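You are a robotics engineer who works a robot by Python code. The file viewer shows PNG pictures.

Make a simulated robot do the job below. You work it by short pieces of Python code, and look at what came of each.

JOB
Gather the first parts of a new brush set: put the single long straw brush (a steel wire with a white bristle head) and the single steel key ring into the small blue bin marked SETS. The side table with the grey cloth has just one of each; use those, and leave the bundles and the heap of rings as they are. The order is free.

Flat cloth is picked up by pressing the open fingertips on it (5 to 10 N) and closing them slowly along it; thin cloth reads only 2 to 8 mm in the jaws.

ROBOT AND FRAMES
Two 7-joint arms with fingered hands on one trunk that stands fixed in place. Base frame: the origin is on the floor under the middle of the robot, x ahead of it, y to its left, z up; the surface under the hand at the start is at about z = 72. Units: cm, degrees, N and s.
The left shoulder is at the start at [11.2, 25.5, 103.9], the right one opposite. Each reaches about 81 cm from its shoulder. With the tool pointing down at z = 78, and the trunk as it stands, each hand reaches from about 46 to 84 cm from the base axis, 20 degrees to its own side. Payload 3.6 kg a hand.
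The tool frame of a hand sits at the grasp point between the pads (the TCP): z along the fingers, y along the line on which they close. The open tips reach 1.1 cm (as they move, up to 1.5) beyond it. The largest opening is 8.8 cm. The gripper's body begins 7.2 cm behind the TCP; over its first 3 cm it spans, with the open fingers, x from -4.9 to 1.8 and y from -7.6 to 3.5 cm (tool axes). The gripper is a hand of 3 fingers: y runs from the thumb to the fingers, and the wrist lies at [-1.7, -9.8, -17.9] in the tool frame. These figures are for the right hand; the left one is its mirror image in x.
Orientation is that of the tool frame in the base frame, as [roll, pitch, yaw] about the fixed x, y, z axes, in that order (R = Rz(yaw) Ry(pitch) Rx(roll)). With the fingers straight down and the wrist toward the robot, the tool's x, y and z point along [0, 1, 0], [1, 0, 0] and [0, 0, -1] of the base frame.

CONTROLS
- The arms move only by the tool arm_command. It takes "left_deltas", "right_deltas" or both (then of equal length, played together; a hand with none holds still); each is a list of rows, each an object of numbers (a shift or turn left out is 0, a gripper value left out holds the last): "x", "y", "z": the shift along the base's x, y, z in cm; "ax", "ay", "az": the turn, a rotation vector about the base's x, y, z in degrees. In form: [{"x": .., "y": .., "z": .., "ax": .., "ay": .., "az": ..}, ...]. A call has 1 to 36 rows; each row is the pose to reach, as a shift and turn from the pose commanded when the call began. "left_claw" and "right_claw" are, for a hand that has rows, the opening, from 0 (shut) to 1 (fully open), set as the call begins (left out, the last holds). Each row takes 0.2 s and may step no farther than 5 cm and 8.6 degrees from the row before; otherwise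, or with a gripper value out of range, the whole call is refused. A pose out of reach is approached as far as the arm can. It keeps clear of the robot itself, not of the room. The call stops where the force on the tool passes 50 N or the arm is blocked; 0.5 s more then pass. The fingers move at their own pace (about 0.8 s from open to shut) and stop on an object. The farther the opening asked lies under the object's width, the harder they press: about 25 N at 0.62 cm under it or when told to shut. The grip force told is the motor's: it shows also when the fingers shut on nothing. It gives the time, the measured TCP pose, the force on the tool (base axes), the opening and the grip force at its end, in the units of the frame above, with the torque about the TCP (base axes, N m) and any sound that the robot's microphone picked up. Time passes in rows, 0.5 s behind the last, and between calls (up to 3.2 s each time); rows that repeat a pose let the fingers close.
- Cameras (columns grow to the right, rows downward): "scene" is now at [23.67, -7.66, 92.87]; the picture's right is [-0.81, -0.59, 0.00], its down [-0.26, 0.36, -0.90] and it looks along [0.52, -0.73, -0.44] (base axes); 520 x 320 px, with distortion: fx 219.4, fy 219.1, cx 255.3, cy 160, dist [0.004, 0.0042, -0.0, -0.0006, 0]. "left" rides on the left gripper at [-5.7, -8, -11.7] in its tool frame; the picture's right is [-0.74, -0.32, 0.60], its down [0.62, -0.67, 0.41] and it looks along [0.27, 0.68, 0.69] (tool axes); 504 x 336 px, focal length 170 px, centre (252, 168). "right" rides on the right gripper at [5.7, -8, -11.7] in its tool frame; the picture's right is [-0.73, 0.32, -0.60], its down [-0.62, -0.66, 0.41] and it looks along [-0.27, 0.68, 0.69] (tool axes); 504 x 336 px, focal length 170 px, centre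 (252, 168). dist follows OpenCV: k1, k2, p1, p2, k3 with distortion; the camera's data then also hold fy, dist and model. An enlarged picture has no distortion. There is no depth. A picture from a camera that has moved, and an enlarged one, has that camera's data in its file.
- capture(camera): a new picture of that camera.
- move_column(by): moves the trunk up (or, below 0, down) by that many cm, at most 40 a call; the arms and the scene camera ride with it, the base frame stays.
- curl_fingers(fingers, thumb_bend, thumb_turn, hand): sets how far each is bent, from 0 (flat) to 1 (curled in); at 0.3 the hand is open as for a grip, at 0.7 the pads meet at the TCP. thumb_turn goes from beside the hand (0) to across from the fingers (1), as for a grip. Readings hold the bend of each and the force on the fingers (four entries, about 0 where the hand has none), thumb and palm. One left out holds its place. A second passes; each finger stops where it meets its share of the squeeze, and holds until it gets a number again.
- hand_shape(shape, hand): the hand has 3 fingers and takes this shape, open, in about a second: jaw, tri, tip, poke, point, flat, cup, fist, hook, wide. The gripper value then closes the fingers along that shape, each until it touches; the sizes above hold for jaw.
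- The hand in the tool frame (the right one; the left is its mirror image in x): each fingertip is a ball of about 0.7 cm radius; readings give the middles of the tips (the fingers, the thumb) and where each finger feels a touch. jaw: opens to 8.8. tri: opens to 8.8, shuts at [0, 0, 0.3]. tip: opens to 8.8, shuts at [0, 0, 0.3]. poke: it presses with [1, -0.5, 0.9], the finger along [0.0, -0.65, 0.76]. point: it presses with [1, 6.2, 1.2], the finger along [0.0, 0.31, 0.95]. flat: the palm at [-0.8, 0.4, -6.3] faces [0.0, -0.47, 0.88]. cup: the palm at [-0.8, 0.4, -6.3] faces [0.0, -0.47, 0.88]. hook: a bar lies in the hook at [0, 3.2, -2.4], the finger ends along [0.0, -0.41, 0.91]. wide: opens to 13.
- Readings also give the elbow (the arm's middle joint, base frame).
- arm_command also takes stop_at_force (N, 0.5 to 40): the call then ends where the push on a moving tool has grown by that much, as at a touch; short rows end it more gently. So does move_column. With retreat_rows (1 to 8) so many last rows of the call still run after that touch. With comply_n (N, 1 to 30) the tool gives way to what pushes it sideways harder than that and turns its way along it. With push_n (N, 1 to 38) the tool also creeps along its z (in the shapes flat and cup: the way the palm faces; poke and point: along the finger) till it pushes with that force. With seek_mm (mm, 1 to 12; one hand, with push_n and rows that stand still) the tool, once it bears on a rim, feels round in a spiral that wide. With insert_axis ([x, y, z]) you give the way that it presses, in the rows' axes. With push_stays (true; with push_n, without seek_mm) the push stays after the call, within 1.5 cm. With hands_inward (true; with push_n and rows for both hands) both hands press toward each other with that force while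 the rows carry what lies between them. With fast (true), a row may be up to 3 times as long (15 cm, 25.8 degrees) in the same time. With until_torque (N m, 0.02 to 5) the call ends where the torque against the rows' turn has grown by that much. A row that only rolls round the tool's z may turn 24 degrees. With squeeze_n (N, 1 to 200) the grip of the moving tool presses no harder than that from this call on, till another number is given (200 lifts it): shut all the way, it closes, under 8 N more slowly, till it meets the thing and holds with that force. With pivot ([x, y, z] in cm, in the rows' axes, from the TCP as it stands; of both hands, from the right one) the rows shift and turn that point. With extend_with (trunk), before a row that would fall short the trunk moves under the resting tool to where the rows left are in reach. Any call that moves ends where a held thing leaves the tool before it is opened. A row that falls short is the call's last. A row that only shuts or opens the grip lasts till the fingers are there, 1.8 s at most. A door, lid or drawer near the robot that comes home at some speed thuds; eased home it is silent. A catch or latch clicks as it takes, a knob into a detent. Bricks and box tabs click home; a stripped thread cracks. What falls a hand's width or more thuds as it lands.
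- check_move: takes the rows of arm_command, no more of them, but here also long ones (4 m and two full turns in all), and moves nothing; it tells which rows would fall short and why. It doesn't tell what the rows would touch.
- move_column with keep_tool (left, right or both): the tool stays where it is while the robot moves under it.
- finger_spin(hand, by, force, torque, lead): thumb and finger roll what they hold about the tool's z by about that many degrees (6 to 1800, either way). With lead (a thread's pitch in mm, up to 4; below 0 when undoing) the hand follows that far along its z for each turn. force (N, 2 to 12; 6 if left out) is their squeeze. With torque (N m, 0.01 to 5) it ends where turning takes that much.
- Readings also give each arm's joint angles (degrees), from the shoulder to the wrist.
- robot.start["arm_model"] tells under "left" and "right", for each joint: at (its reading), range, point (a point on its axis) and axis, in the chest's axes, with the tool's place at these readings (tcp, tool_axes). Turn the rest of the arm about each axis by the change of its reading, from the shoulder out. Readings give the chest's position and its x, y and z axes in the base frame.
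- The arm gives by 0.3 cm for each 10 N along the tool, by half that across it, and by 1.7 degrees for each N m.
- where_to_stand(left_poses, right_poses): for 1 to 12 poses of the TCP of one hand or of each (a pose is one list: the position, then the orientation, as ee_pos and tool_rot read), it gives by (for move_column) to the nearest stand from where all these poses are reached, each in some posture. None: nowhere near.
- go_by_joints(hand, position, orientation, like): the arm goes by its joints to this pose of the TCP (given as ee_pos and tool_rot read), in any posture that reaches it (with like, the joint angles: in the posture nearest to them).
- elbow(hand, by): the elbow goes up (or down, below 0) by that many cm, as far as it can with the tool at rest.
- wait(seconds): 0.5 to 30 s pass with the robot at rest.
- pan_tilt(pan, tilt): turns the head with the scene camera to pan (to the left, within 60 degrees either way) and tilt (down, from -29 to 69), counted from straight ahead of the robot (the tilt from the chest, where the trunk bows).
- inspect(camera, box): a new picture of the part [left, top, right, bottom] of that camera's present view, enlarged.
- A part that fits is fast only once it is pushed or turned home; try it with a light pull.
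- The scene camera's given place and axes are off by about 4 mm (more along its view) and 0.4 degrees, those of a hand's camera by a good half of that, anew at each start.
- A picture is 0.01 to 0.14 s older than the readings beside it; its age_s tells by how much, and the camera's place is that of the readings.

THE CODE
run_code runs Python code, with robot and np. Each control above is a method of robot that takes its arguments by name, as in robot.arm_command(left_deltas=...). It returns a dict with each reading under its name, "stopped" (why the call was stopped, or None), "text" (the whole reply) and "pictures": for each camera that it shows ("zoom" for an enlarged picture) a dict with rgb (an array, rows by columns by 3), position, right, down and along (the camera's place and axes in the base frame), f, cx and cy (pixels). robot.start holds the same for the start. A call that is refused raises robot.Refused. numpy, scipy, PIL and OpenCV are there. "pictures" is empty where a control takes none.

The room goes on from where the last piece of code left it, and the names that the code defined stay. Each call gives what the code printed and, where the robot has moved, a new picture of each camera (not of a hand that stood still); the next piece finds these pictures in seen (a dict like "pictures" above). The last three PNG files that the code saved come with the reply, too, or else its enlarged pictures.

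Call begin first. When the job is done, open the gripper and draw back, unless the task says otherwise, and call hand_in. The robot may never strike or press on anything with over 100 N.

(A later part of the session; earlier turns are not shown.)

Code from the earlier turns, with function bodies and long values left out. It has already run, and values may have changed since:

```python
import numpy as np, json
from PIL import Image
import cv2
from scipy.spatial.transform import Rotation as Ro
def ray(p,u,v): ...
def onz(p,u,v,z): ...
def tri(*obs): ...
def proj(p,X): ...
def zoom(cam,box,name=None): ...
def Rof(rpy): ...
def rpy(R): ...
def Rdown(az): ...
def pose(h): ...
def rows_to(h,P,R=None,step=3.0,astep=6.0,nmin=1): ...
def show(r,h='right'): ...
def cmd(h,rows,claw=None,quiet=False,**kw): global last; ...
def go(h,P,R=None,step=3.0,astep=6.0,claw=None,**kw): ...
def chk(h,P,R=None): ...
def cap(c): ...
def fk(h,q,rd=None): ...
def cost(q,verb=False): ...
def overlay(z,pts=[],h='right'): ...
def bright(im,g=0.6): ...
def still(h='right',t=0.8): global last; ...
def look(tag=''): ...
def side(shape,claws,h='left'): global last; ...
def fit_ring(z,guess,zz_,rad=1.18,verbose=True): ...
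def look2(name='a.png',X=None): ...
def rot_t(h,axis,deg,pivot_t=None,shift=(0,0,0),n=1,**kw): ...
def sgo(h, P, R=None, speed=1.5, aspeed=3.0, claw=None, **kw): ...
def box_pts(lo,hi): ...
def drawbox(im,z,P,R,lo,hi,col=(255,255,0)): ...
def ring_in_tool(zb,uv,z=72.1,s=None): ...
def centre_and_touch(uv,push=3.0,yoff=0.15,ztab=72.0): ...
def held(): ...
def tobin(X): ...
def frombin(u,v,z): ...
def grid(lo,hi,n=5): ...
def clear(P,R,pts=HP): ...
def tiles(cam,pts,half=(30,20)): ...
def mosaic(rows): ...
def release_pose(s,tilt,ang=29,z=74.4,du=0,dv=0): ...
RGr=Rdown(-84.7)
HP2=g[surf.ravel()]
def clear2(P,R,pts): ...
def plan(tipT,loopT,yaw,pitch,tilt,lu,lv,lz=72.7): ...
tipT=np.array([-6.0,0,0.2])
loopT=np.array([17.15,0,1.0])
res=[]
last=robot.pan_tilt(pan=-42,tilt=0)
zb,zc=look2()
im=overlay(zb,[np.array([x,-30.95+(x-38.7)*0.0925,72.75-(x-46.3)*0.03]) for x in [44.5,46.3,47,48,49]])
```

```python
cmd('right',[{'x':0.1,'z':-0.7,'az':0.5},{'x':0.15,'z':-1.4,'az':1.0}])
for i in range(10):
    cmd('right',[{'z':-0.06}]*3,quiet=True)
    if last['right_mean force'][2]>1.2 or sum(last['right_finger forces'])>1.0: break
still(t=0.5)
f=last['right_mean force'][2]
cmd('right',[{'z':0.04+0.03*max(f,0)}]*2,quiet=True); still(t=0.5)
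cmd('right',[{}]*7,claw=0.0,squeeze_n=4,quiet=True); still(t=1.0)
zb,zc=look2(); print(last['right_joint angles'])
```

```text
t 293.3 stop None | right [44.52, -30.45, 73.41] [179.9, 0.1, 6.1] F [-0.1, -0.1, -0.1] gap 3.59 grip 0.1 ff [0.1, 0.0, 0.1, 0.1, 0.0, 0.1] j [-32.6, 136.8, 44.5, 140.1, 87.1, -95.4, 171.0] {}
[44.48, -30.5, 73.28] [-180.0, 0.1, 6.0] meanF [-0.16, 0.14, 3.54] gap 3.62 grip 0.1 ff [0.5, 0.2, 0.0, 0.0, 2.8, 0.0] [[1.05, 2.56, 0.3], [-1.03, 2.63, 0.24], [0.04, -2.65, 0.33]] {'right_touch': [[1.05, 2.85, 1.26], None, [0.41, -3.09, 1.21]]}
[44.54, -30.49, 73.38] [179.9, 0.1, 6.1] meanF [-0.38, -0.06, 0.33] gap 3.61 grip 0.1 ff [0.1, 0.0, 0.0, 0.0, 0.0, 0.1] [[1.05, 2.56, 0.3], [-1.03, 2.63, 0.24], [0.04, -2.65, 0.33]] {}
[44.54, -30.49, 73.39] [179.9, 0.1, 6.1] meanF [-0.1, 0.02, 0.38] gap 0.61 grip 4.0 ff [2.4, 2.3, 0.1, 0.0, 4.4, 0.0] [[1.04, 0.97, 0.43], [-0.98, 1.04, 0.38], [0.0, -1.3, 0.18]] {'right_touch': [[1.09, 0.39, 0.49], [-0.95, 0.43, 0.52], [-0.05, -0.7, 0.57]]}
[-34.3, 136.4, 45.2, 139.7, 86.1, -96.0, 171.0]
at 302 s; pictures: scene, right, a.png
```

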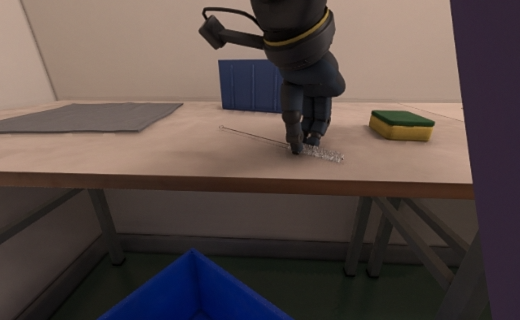

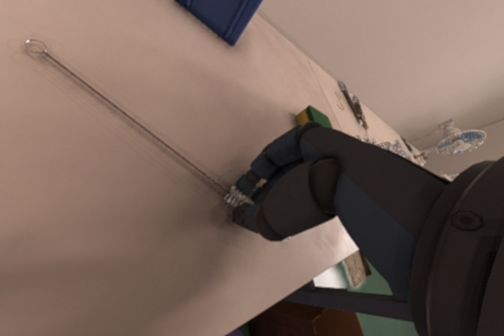

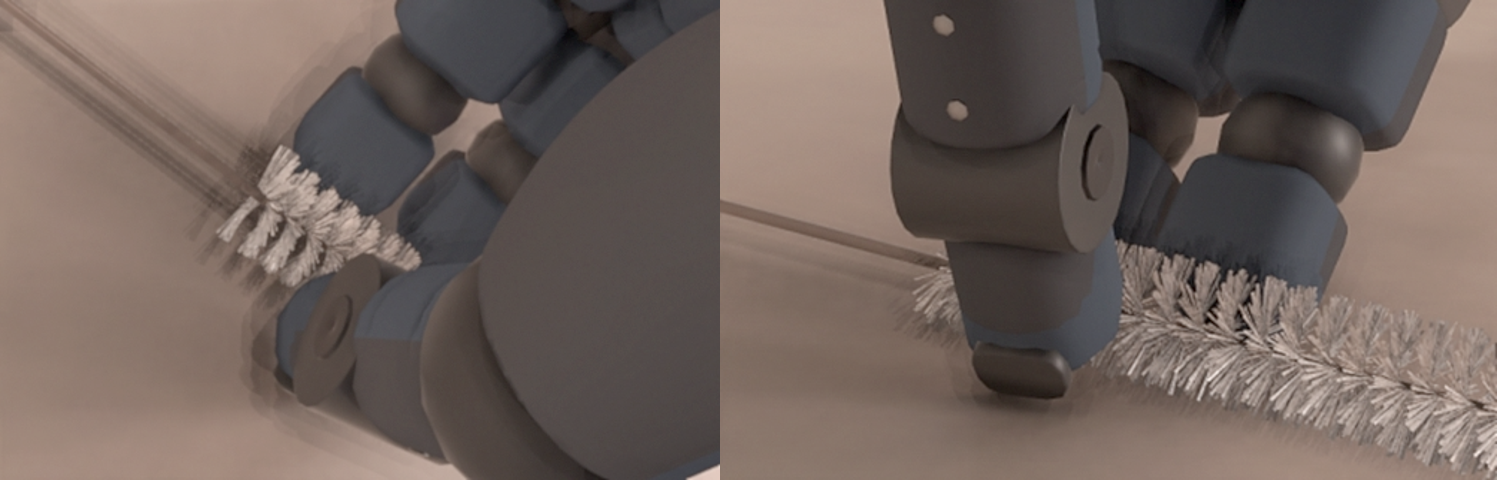

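```python
cmd('right',[{'z':0.2*(i+1)} for i in range(10)],quiet=True); print(last['stopped']); still(t=0.5)
if held():
    still(t=6)
    seq=[{'z':0.8},{'z':0.0},{'z':0.8},{'z':0.0},{'x':0.5,'y':-0.8},{},{'z':0.5}]
    cmd('right',seq,quiet=True); print(last['stopped']); still(t=1.0)
zb,zc=look2()
zS=zoom('scene',[205,85,365,175],'b.png')
```

```text
None
[44.37, -30.5, 75.1] [179.9, 0.1, 6.1] meanF [0.0, -0.22, -0.12] gap 0.68 grip 3.9 ff [2.3, 2.1, 0.1, 0.0, 4.1, 0.0] [[1.04, 0.97, 0.43], [-0.98, 1.04, 0.38], [0.05, -1.31, 0.17]] {'right_touch': [[1.0, 0.4, 0.43], [-1.09, 0.37, 0.49], [0.01, -0.71, 0.48]]}
[44.36, -30.5, 75.09] [179.9, 0.1, 6.1] meanF [0.03, 0.15, 0.0] gap 0.68 grip 3.9 ff [2.4, 2.1, 0.1, 0.0, 4.2, 0.0] [[1.04, 0.97, 0.43], [-0.98, 1.04, 0.38], [0.05, -1.31, 0.17]] {'right_touch': [[0.89, 0.44, 0.53], [-0.93, 0.39, 0.52], [-0.06, -0.73, 0.5]]}
None
[44.42, -30.56, 75.75] [179.9, 0.1, 6.1] meanF [0.14, 0.05, -0.06] gap 0.68 grip 4.4 ff [2.4, 2.1, 0.0, 0.0, 4.2, 0.0] [[1.04, 0.97, 0.43], [-0.98, 1.04, 0.38], [0.05, -1.31, 0.17]] {'right_touch': [[0.99, 0.38, 0.46], [-0.94, 0.41, 0.48], [-0.03, -0.64, 0.54]]}
at 314 s; pictures: scene, right, a.png, b.png
```

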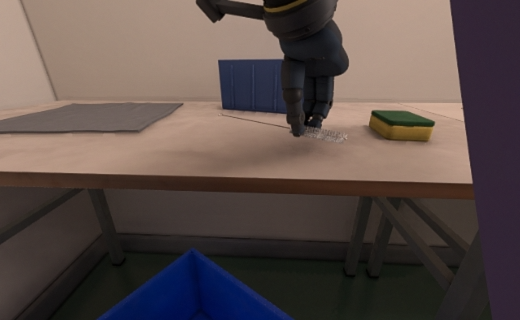

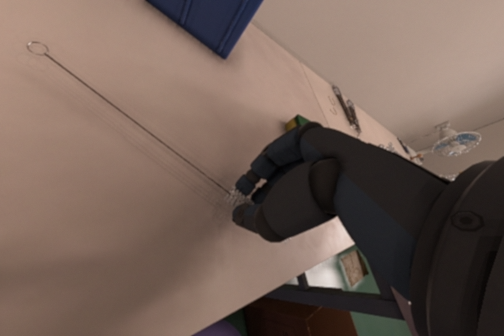

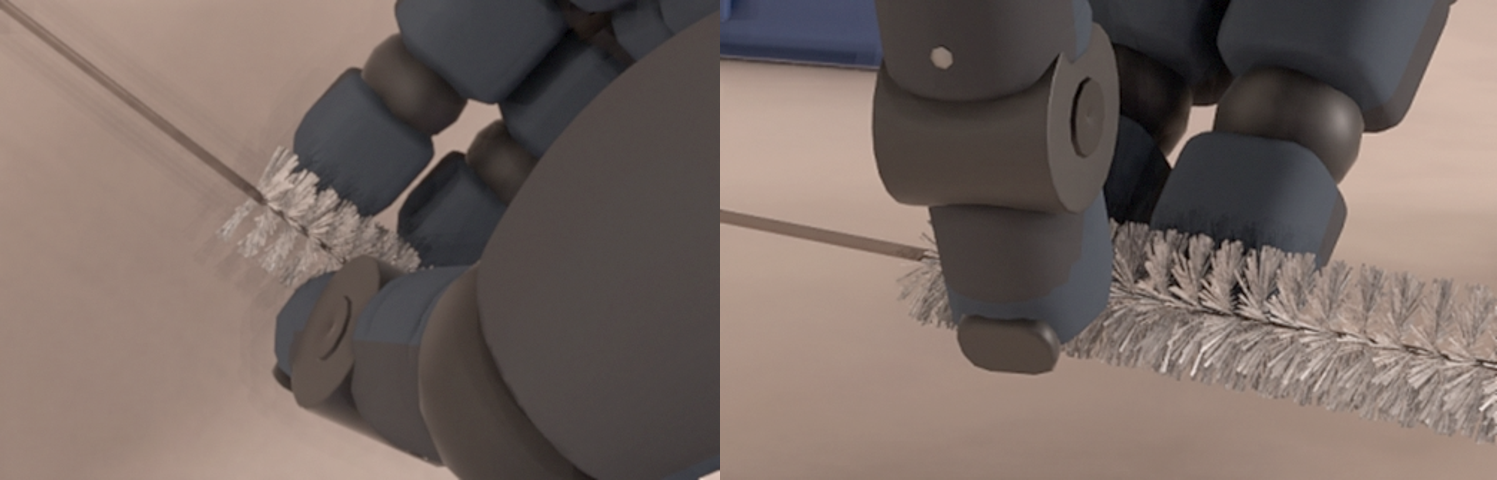

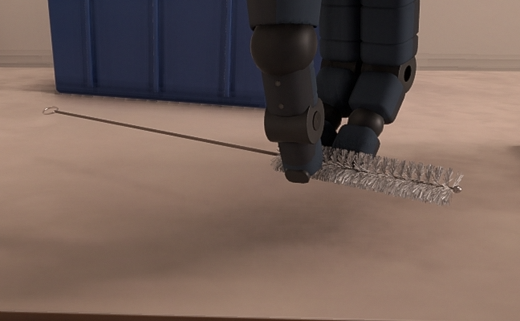

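```python
P,R=pose('right'); pr=cap('right')
X,e=tri((pr,37.5,47.5),(zS,50,110.5)); print('loop',R.inv().apply(X-P).round(2),e)
def on_sphere(p,uv,C,r):
    o,d=ray(p,*uv); b=d@(o-C); t=-b+np.sqrt(b*b-((o-C)@(o-C)-r*r)); return o+t*d
Xl=on_sphere(pr,(37.5,47.5),P+R.apply([0,-0.15,0.5]),17.2); loopT=R.inv().apply(Xl-P); print(loopT.round(2))
o,d=ray(zS,459,189); ot,dt=R.inv().apply(o-P),R.inv().apply(d); print('tip',(ot+dt*(-0.15-ot[1])/dt[1]).round(2))
ax=loopT-np.array([0,-0.15,0.5]); ax/=np.linalg.norm(ax); tipT=np.array([0,-0.15,0.5])-5.95*ax; print(tipT.round(2))
for yaw,pitch,tilt in [(23,7,3),(24,7,3),(24,8,0),(23,8,3),(24,9,0)]:
    Pp,Rp,tb=plan(tipT,loopT,yaw,pitch,tilt,22.15,1.5); print(yaw,pitch,tilt,round(clear2(Pp,Rp,HP2),2),tb.round(1),Pp.round(1))
```

```text
loop [18.12  0.4   1.42] [0.1, 0.1]
[17.2  -0.35  0.37]
tip [-5.82 -0.15  0.94]
[-5.95 -0.08  0.54]
23 7 3 0.37 [ 1.1 10.7 75.3] [ 68.4 -55.1  75.1]
24 7 3 0.11 [ 1.2 11.1 75.3] [ 68.6 -55.2  75.1]
24 8 0 0.25 [ 1.3 11.1 75.8] [ 68.6 -55.2  75.5]
23 8 3 0.4 [ 1.1 10.7 75.7] [ 68.4 -55.   75.4]
24 9 0 0.29 [ 1.3 11.1 76.2] [ 68.7 -55.2  75.8]
at 314 s; pictures: none, as the robot has not moved
```

```python
loopT=np.array([17.25,-0.25,0.6]); tipT=np.array([-5.95,-0.1,0.5])
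W=[plan(tipT,loopT,22.5,18,2,21.9,1.7,lz) for lz in (87,80,73.0)]+[plan(tipT,loopT,22.5,p,2,22.1,1.45,72.8) for p in (13,9)]
for Pp,Rp,tb in W: print(Pp.round(1),round(clear2(Pp,Rp,HP2),2),tb.round(1))
print(robot.where_to_stand(right_poses=[[float(a) for a in np.r_[Pp,rpy(Rp)]] for Pp,Rp,tb in W])['text'])
sgo('right',[50,-36,82],Rdown(-65),speed=1.5,aspeed=4)
if held(): sgo('right',[56,-42,92],Rdown(-45),speed=1.5,aspeed=4)
c=chk('right',W[0][0],W[0][1])
if held() and 'every row' in c['text']: sgo('right',W[0][0],W[0][1],speed=1.5,aspeed=4)
still(t=0.5)
```

```text
[ 68.6 -54.6  92.9] 7.92 [ 1.6 10.3 94.3]
[ 68.6 -54.6  85.9] 2.77 [ 1.6 10.3 87.3]
[ 68.6 -54.6  78.9] 0.87 [ 1.6 10.3 80.3]
[ 68.4 -54.6  77.3] 0.88 [ 1.3 10.2 78.1]
[ 68.2 -54.8  76.1] 0.73 [ 1.  10.4 76.5]
by: 0.0
t 316.0 stop None | right [50.11, -35.84, 82.01] [179.7, -0.2, 24.8] F [0.4, -0.1, 0.3] gap 0.68 grip 3.8 ff [2.2, 2.0, 0.0, 0.0, 4.2, 0.0] j [-16.5, 120.7, 44.7, 133.8, 79.8, -98.7, 128.7] {}
t 318.9 stop None | right [56.09, -42.28, 91.99] [-179.7, 0.1, 45.0] F [-0.1, -0.2, -0.6] gap 0.68 grip 3.9 ff [2.2, 1.9, 0.1, 0.1, 4.2, 0.0] j [-5.6, 114.1, 46.8, 114.7, 80.1, -92.5, 83.0] {}
every row is in reach
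right fingertips at the last pose, as now bent (base frame): [[69.8, -54.5, 92.2], [68.5, -55.9, 92.8], [67.5, -53.7, 92.7]]
t 322.8 stop None | right [68.53, -54.54, 92.66] [-177.9, 17.7, 49.4] F [-0.1, -0.8, -0.1] gap 0.69 grip 3.9 ff [2.2, 2.1, 0.0, 0.1, 4.1, 0.0] j [-27.2, 135.3, 45.8, 60.9, 83.7, -80.6, 42.9] {}
[68.52, -54.54, 92.66] [-178.0, 17.6, 49.2] meanF [-0.13, -0.36, 0.03] gap 0.69 grip 4.1 ff [2.2, 2.1, 0.0, 0.1, 4.2, 0.0] [[1.04, 0.97, 0.43], [-0.98, 1.04, 0.38], [0.05, -1.31, 0.17]] {'right_touch': [[0.98, 0.46, 0.46], [-1.03, 0.43, 0.45], [0.04, -0.65, 0.49]]}
at 323 s; pictures: scene, right
```

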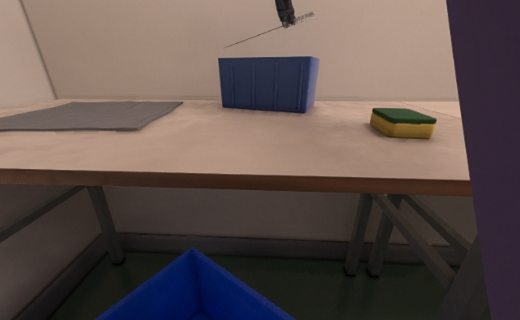

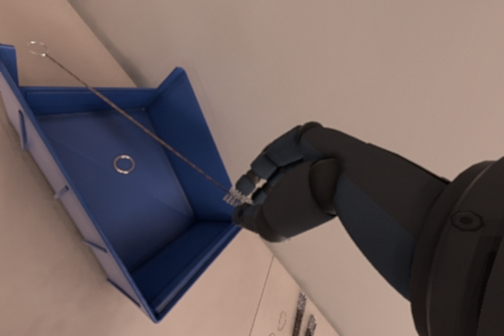

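```python
def binlook(name='a.png'):
    p=cap('right'); P,R=pose('right'); im=cv2.resize(bright(p['rgb'],.7),(1008,672),interpolation=cv2.INTER_CUBIC)
    q=lambda X:tuple(int(round(2*c+.5)) for c in proj(p,X))
    for zz_,col in ((84.5,(255,255,0)),(72.3,(0,255,0))):
        for u,v in [(0.3,0.3),(23.1,0.3),(23.1,14.5),(0.3,14.5)]:
            X=frombin(u,v,zz_)
            if (X-p['position'])@p['along']>2: cv2.drawMarker(im,q(X),col,0,10)
    Lp=P+R.apply(loopT); cv2.drawMarker(im,q(Lp),(255,0,0),0,8); cv2.drawMarker(im,q([Lp[0],Lp[1],72.3]),(255,0,255),0,10)
    print('loop',tobin(Lp).round(2),'tip',tobin(P+R.apply(tipT)).round(2),'hand clear',round(clear2(P,R,HP2),2))
    Image.fromarray(im).save(name)
binlook('b.png')
Pp,Rp,_=plan(tipT,loopT,22.5,18,2,21.9,1.7,82.0)
sgo('right',Pp,Rp,speed=1.0,stop_at_force=3.5); still(t=0.5)
binlook()
```

```text
loop [[21.9   1.61 86.88]] tip [[ 1.56 10.21 93.99]] hand clear 7.76
t 325.8 stop None | right [68.62, -54.59, 88.1] [-177.9, 18.2, 49.3] F [-1.0, 0.6, -0.1] gap 0.69 grip 4.0 ff [2.2, 2.0, 0.0, 0.0, 4.1, 0.0] j [-29.9, 133.1, 44.0, 66.0, 81.4, -76.9, 48.3] {}
[68.6, -54.6, 88.1] [-177.8, 18.2, 49.3] meanF [0.2, -0.07, 0.25] gap 0.69 grip 4.3 ff [2.2, 2.0, 0.1, 0.1, 4.0, 0.0] [[1.04, 0.97, 0.43], [-0.98, 1.04, 0.38], [0.05, -1.31, 0.17]] {'right_touch': [[0.94, 0.39, 0.57], [-1.0, 0.33, 0.5], [0.03, -0.74, 0.46]]}
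loop [[21.88  1.7  82.15]] tip [[ 1.62 10.3  89.49]] hand clear 4.26
at 326 s; pictures: scene, right, b.png, a.png
```

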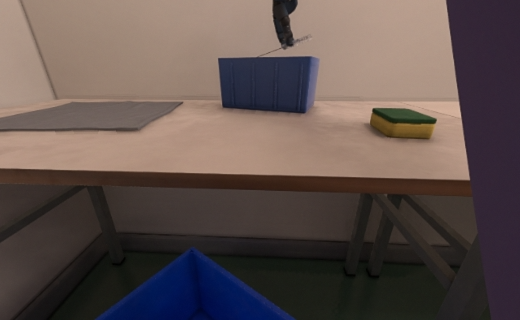

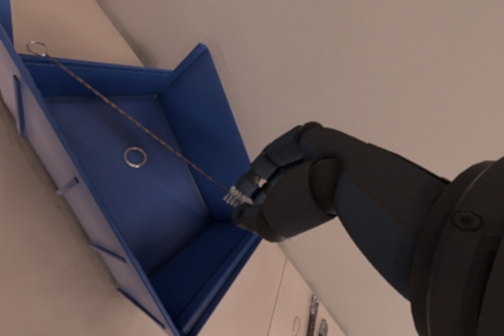

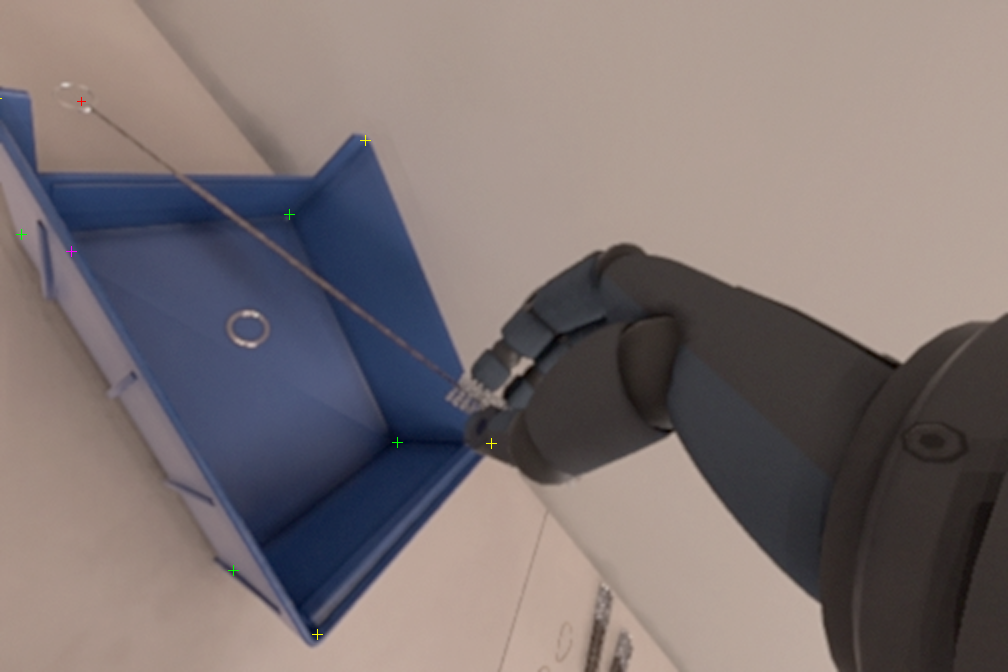

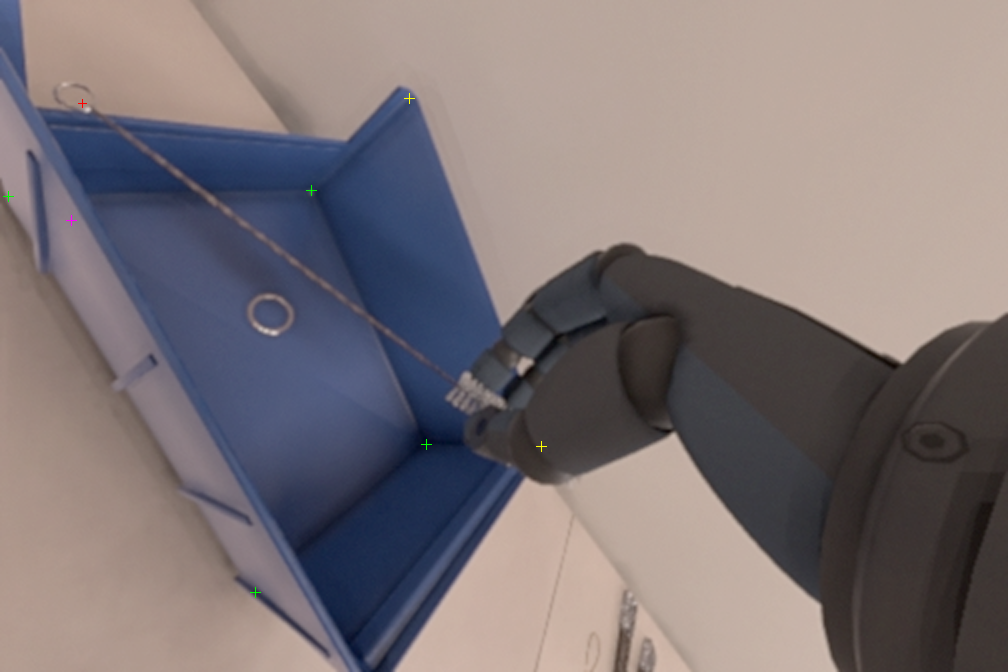

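```python
Pp,Rp,_=plan(tipT,loopT,22.5,18,2,21.8,1.75,76.0)
sgo('right',Pp,Rp,speed=0.8,stop_at_force=3.5); still(t=0.5)
binlook()
p=cap('scene'); u,v=proj(p,frombin(6,7,86))
z=zoom('scene',[u-55,max(0,v-40),u+55,max(0,v-40)+68]); Image.fromarray(bright(z['rgb'],.7)).save('b.png')
```

```text
t 329.7 stop None | right [68.5, -54.69, 81.91] [-177.8, 18.2, 49.3] F [0.5, -0.6, 0.6] gap 0.69 grip 3.8 ff [2.1, 2.0, 0.0, 0.0, 4.2, 0.0] j [-34.3, 131.0, 41.9, 70.6, 78.3, -71.6, 55.0] {}
[68.49, -54.69, 81.91] [-177.8, 18.2, 49.3] meanF [-0.04, -0.25, -0.32] gap 0.69 grip 3.7 ff [2.3, 2.1, 0.0, 0.1, 4.1, 0.1] [[1.04, 0.97, 0.43], [-0.98, 1.04, 0.38], [0.05, -1.31, 0.17]] {'right_touch': [[0.92, 0.4, 0.48], [-0.98, 0.46, 0.52], [-0.01, -0.74, 0.47]]}
loop [[21.74  1.73 75.96]] tip [[ 1.48 10.33 83.3 ]] hand clear 0.82
at 330 s; pictures: scene, right, a.png, b.png
```

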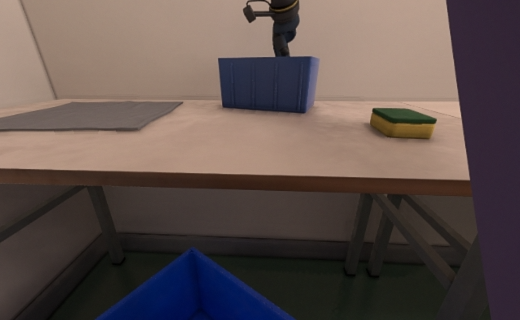

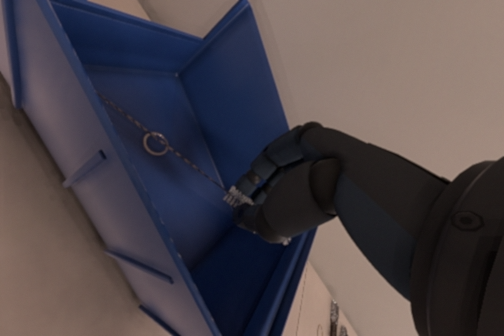

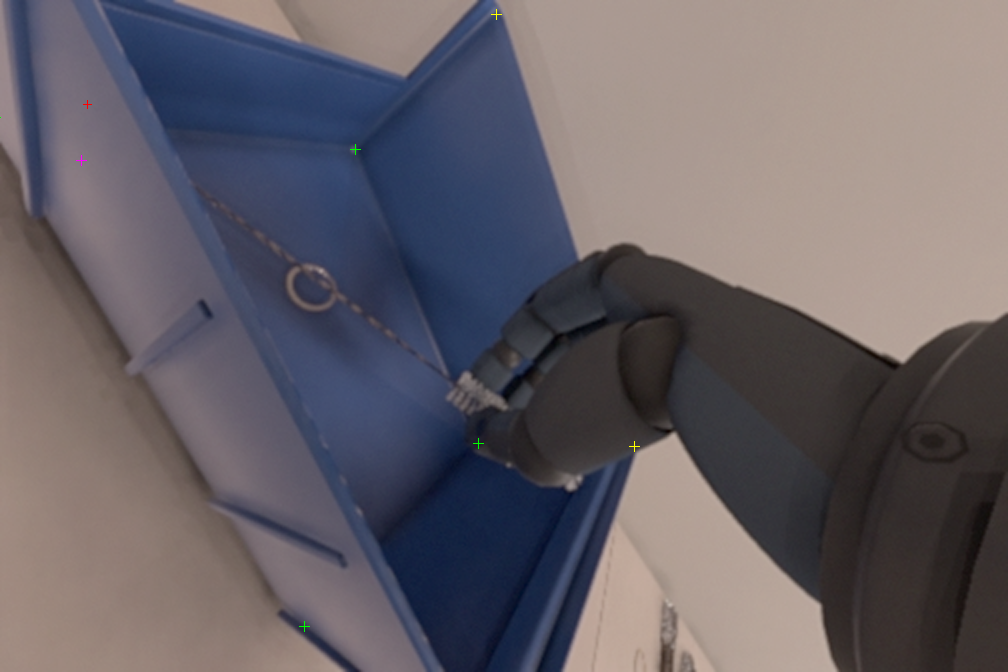

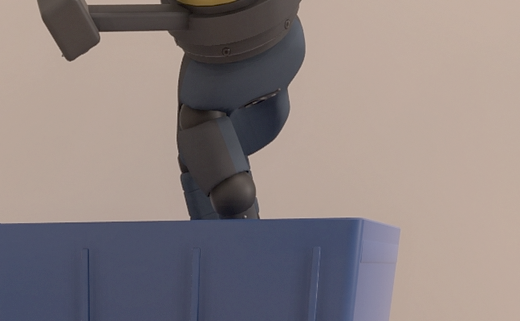

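```python
Pp,Rp,_=plan(tipT,loopT,22.5,18,2,21.9,1.65,73.1)
sgo('right',Pp,Rp,speed=0.7,stop_at_force=3.5)
if held():
    Pp,Rp,_=plan(tipT,loopT,23,9,2,22.1,1.4,72.85)
    sgo('right',Pp,Rp,speed=0.6,aspeed=1.5,stop_at_force=3.5)
still(t=0.5)
binlook()
p=cap('scene'); u,v=proj(p,frombin(6,7,86))
z=zoom('scene',[u-55,max(0,v-40),u+55,max(0,v-40)+68]); Image.fromarray(bright(z['rgb'],.7)).save('b.png')
```

```text
t 332.0 stop None | right [68.61, -54.54, 78.91] [-178.4, 18.1, 49.1] F [-0.5, -0.1, 0.1] gap 0.68 grip 4.5 ff [2.2, 1.9, 0.0, 0.0, 4.1, 0.1] j [-36.9, 130.8, 40.8, 72.2, 76.4, -69.0, 58.7] {}
t 334.5 stop None | right [68.34, -54.9, 76.12] [-178.1, 8.9, 49.6] F [0.0, 0.0, -0.1] gap 0.68 grip 4.0 ff [2.2, 2.0, 0.1, 0.1, 4.1, 0.0] j [-37.7, 124.4, 41.8, 76.0, 75.8, -61.1, 62.1] {}
[68.33, -54.93, 76.12] [-178.0, 8.8, 49.6] meanF [0.04, -0.23, -0.22] gap 0.68 grip 4.0 ff [2.2, 1.9, 0.0, 0.1, 4.2, 0.0] [[1.04, 0.97, 0.43], [-0.98, 1.04, 0.38], [0.05, -1.31, 0.17]] {'right_touch': [[1.04, 0.36, 0.54], [-0.96, 0.41, 0.47], [-0.02, -0.68, 0.49]]}
loop [[22.15  1.5  72.9 ]] tip [[ 1.1  10.56 76.54]] hand clear 0.56
at 335 s; pictures: scene, right, a.png, b.png
```

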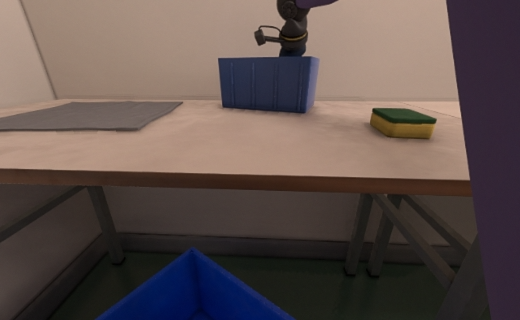

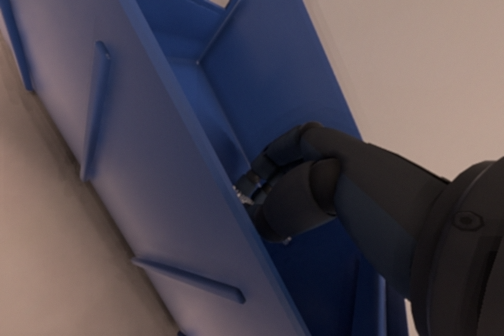

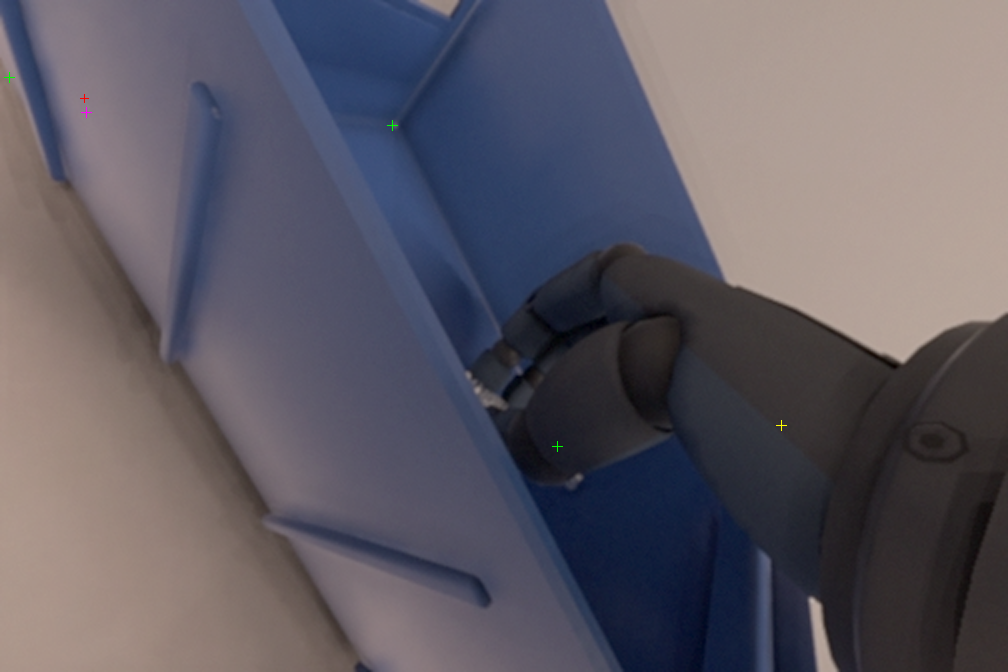

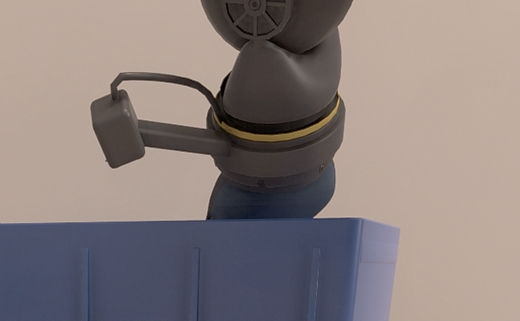

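```python
Pp,Rp,tb=plan(tipT,loopT,23,7.5,3,22.2,1.35,72.55); print(Pp,tb,clear2(Pp,Rp,HP2))
sgo('right',Pp,Rp,speed=0.3,aspeed=0.8,stop_at_force=3.5); still(t=0.5)
cmd('right',[{}]*6,claw=0.25); still(t=1.0)
P,R=pose('right')
up=frombin(*(tobin(P)[0]+[0.5,-0.4,4]))
sgo('right',up,R,speed=0.8,stop_at_force=4)
sgo('right',frombin(9,7.2,92),Rdown(-25),speed=1.2) if clear2(frombin(9,7.2,92),Rdown(-25),HP2)>1 and False else None
P,R=pose('right'); sgo('right',frombin(*(tobin(P)[0]+[1.0,-0.6,9])),R,speed=1.3)
still(t=0.5); binlook()
```

```text
[ 68.29158707 -54.84808813  75.38265643] [ 1.09861807 10.47542152 75.66943304] 0.6092227870923939
t 336.3 stop None | right [68.17, -54.7, 75.36] [-176.9, 7.6, 49.8] F [0.6, -0.3, 0.2] gap 0.68 grip 4.2 ff [2.3, 1.9, 0.1, 0.0, 4.2, 0.0] j [-38.8, 124.1, 42.2, 75.3, 77.3, -59.9, 61.4] {}
[68.18, -54.67, 75.37] [-176.8, 7.5, 49.9] meanF [-0.1, -0.16, 0.8] gap 0.68 grip 4.0 ff [2.3, 1.9, 0.0, 0.1, 4.1, 0.0] [[1.04, 0.97, 0.43], [-0.98, 1.04, 0.38], [0.05, -1.31, 0.17]] {'right_touch': [[0.96, 0.36, 0.57], [-1.02, 0.38, 0.54], [-0.03, -0.72, 0.52]]}
t 339.0 stop None | right [68.18, -54.67, 75.38] [-176.8, 7.5, 49.9] F [0.1, 0.0, 0.5] gap 2.07 grip 0.0 ff [0.0, 0.1, 0.0, 0.0, 0.0, 0.1] j [-38.8, 124.1, 42.3, 75.2, 77.4, -60.0, 61.3] {}
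[68.18, -54.67, 75.38] [-176.8, 7.5, 49.9] meanF [-0.06, 0.23, -0.15] gap 2.07 grip 0.0 ff [0.0, 0.1, 0.0, 0.0, 0.1, 0.0] [[0.93, 1.81, 0.46], [-0.92, 1.77, 0.37], [0.01, -1.94, 0.29]] {}
t 342.3 stop None | right [68.47, -54.24, 79.55] [-176.8, 7.5, 49.9] F [-0.4, 0.3, 0.0] gap 2.07 grip 0.1 ff [0.0, 0.1, 0.0, 0.1, 0.0, 0.0] j [-34.7, 125.1, 43.2, 74.4, 79.9, -64.2, 58.2] {}
t 344.8 stop None | right [69.09, -53.11, 88.55] [-176.8, 7.5, 49.9] F [0.0, -0.1, 0.5] gap 2.07 grip 0.1 ff [0.0, 0.0, 0.0, 0.1, 0.1, 0.1] j [-29.4, 129.0, 48.1, 68.0, 84.5, -73.7, 50.4] {}
[69.1, -53.12, 88.52] [-176.8, 7.7, 49.8] meanF [-0.23, -0.07, 0.18] gap 2.07 grip 0.0 ff [0.0, 0.0, 0.0, 0.0, 0.1, 0.1] [[0.93, 1.81, 0.46], [-0.92, 1.77, 0.37], [0.01, -1.94, 0.29]] {}
loop [[23.68  0.14 85.63]] tip [[ 2.6   9.3  88.83]] hand clear 5.1
at 345 s; pictures: scene, right, a.png
```

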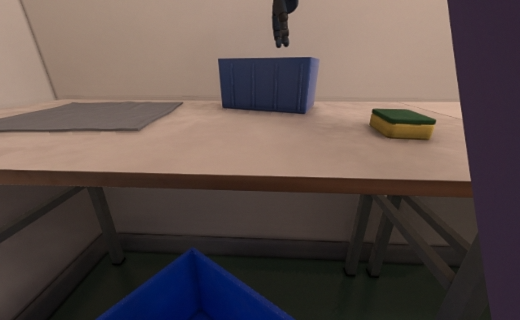

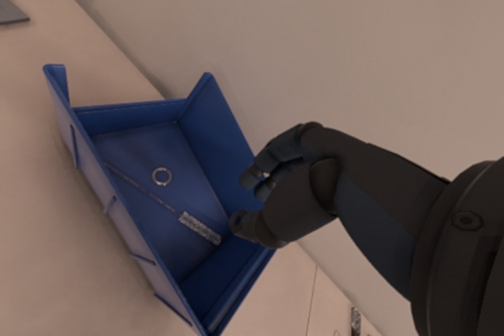

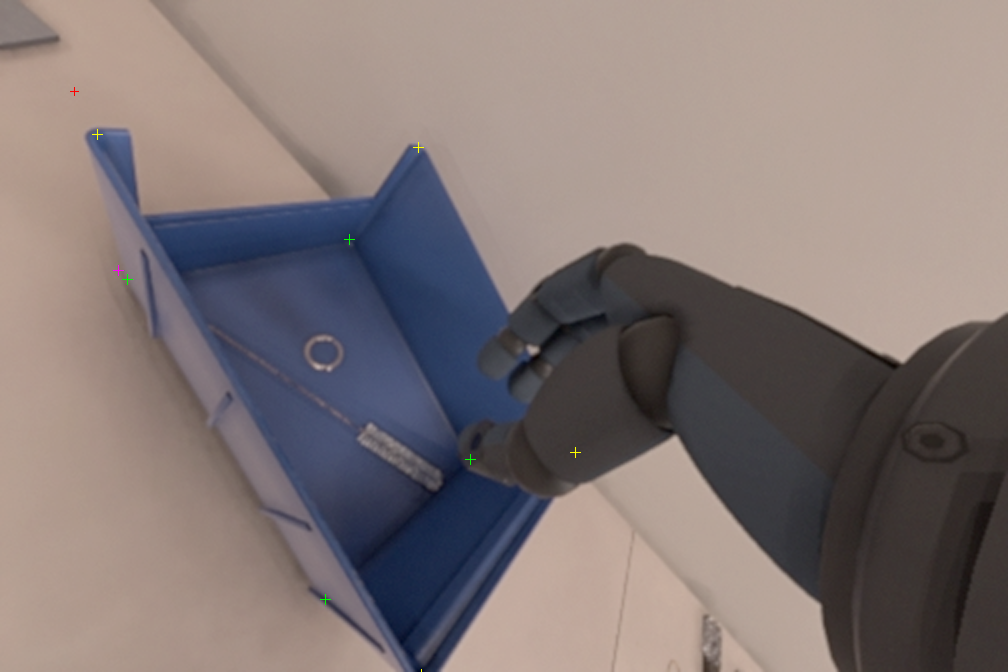

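```python
T=frombin(14,10.5,93)
c=chk('right',T,Rdown(-5))
if 'every row' in c['text']: sgo('right',T,Rdown(-5),speed=2,aspeed=5)
still(t=2)
p=cap('right'); u,v=proj(p,frombin(12,7,72.4)); z=zoom('right',[u-105,v-70,u+105,v+70]); Image.fromarray(bright(z['rgb'],.65)).resize((1008,672),Image.BICUBIC).save('a.png')
sgo('right',[48,-40,98],Rdown(-15),speed=2.5,aspeed=5,claw=1.0)
last=robot.move_column(by=10); show(last)
last=robot.pan_tilt(pan=-45,tilt=26)
still(t=1)
z=zoom('scene',[310,120,414,184]); im=z['rgb'].copy()
for X in [(38.01,-44.1,75.1),(33.25,-48.99,75.1),(39.91,-55.81,75.1)]:
    a,b=proj(z,X); cv2.drawMarker(im,(int(a),int(b)),(255,255,0),0,10)
Image.fromarray(im).save('b.png')
print(last['left_ee_pos'],last['left_finger_gap'])
```

```text
every row is in reach
right fingertips at the last pose, as now bent (base frame): [[77.7, -52.7, 92.5], [77.5, -54.7, 92.5], [73.9, -53.4, 92.6]]
t 348.2 stop None | right [76.04, -53.66, 93.03] [179.8, 0.1, 85.3] F [-0.8, -0.3, -0.5] gap 2.07 grip 0.0 ff [0.0, 0.0, 0.0, 0.1, 0.0, 0.0] j [-46.0, 143.6, 68.7, 17.0, 112.9, -69.2, -17.1] {}
[76.03, -53.69, 93.02] [179.8, 0.1, 85.2] meanF [0.1, 0.01, 0.1] gap 2.07 grip 0.1 ff [0.0, 0.1, 0.1, 0.0, 0.0, 0.0] [[0.93, 1.81, 0.46], [-0.92, 1.77, 0.37], [0.01, -1.94, 0.29]] {}
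t 354.3 stop None | right [47.73, -39.91, 97.9] [-180.0, -0.5, 74.7] F [0.6, 0.2, 0.4] gap 8.79 grip 0.0 ff [0.0, 0.0, 0.0, 0.0, 0.0, 0.1] j [2.0, 99.7, 63.1, 122.6, 91.9, -98.8, 53.0] {}
t 356.1 stop None | right [47.93, -39.8, 107.78] [-179.9, -0.4, 74.7] F [-0.6, 0.9, -0.1] gap 8.79 grip 0.0 ff [0.1, 0.0, 0.1, 0.0, 0.0, 0.0] j [13.5, 113.8, 29.6, 115.8, 96.2, -79.1, 51.1] {}
[47.74, -39.8, 107.9] [179.9, -0.4, 74.7] meanF [0.01, -0.11, 0.01] gap 8.79 grip 0.0 ff [0.0, 0.0, 0.0, 0.0, 0.0, 0.1] [[0.99, 5.25, 0.35], [-0.95, 5.32, 0.33], [0.01, -5.2, 0.17]] {}
[47.78, 10.07, 108.15] 8.26
at 358 s; pictures: scene, right, left, a.png, b.png
```

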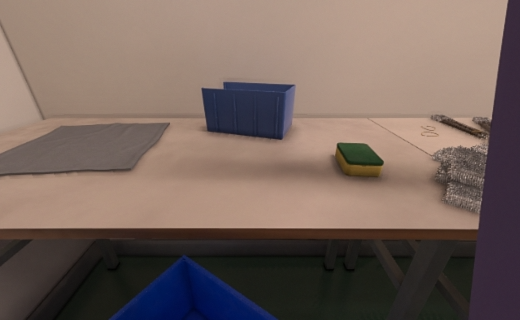

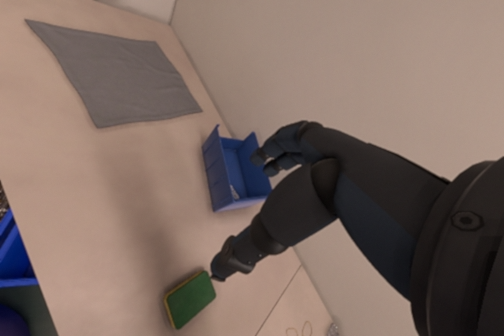

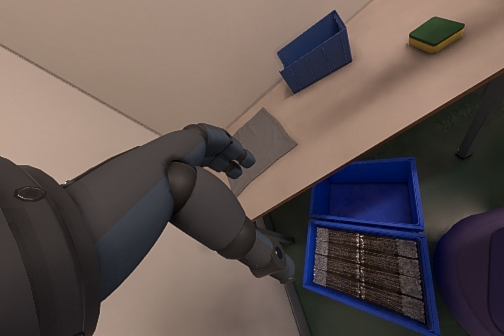

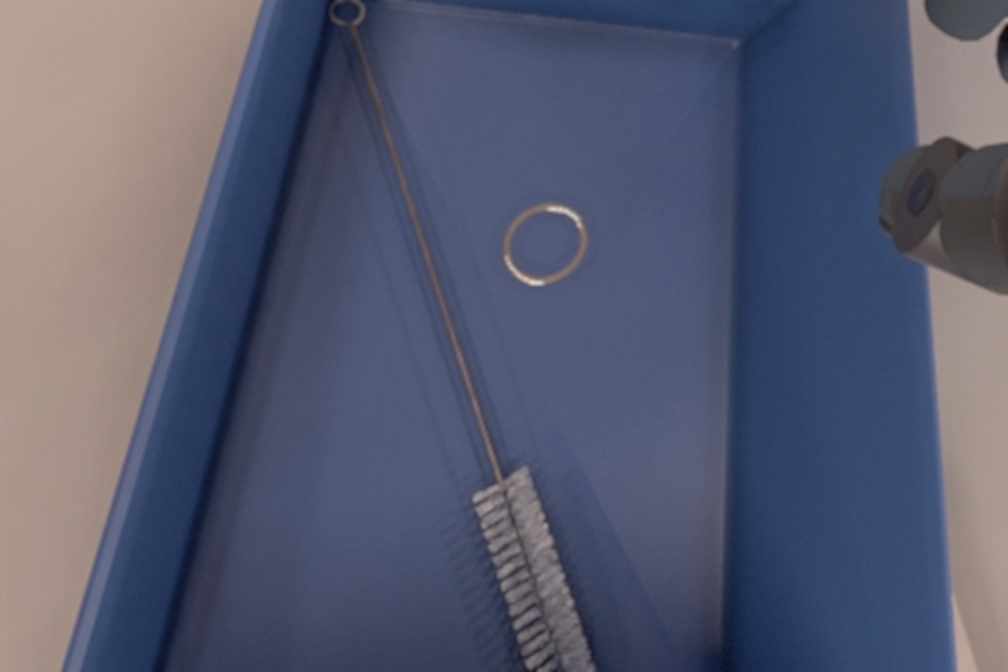

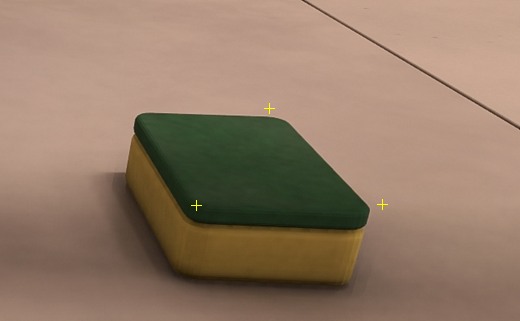

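Request:
hand_in()

```text
Handed in.
```

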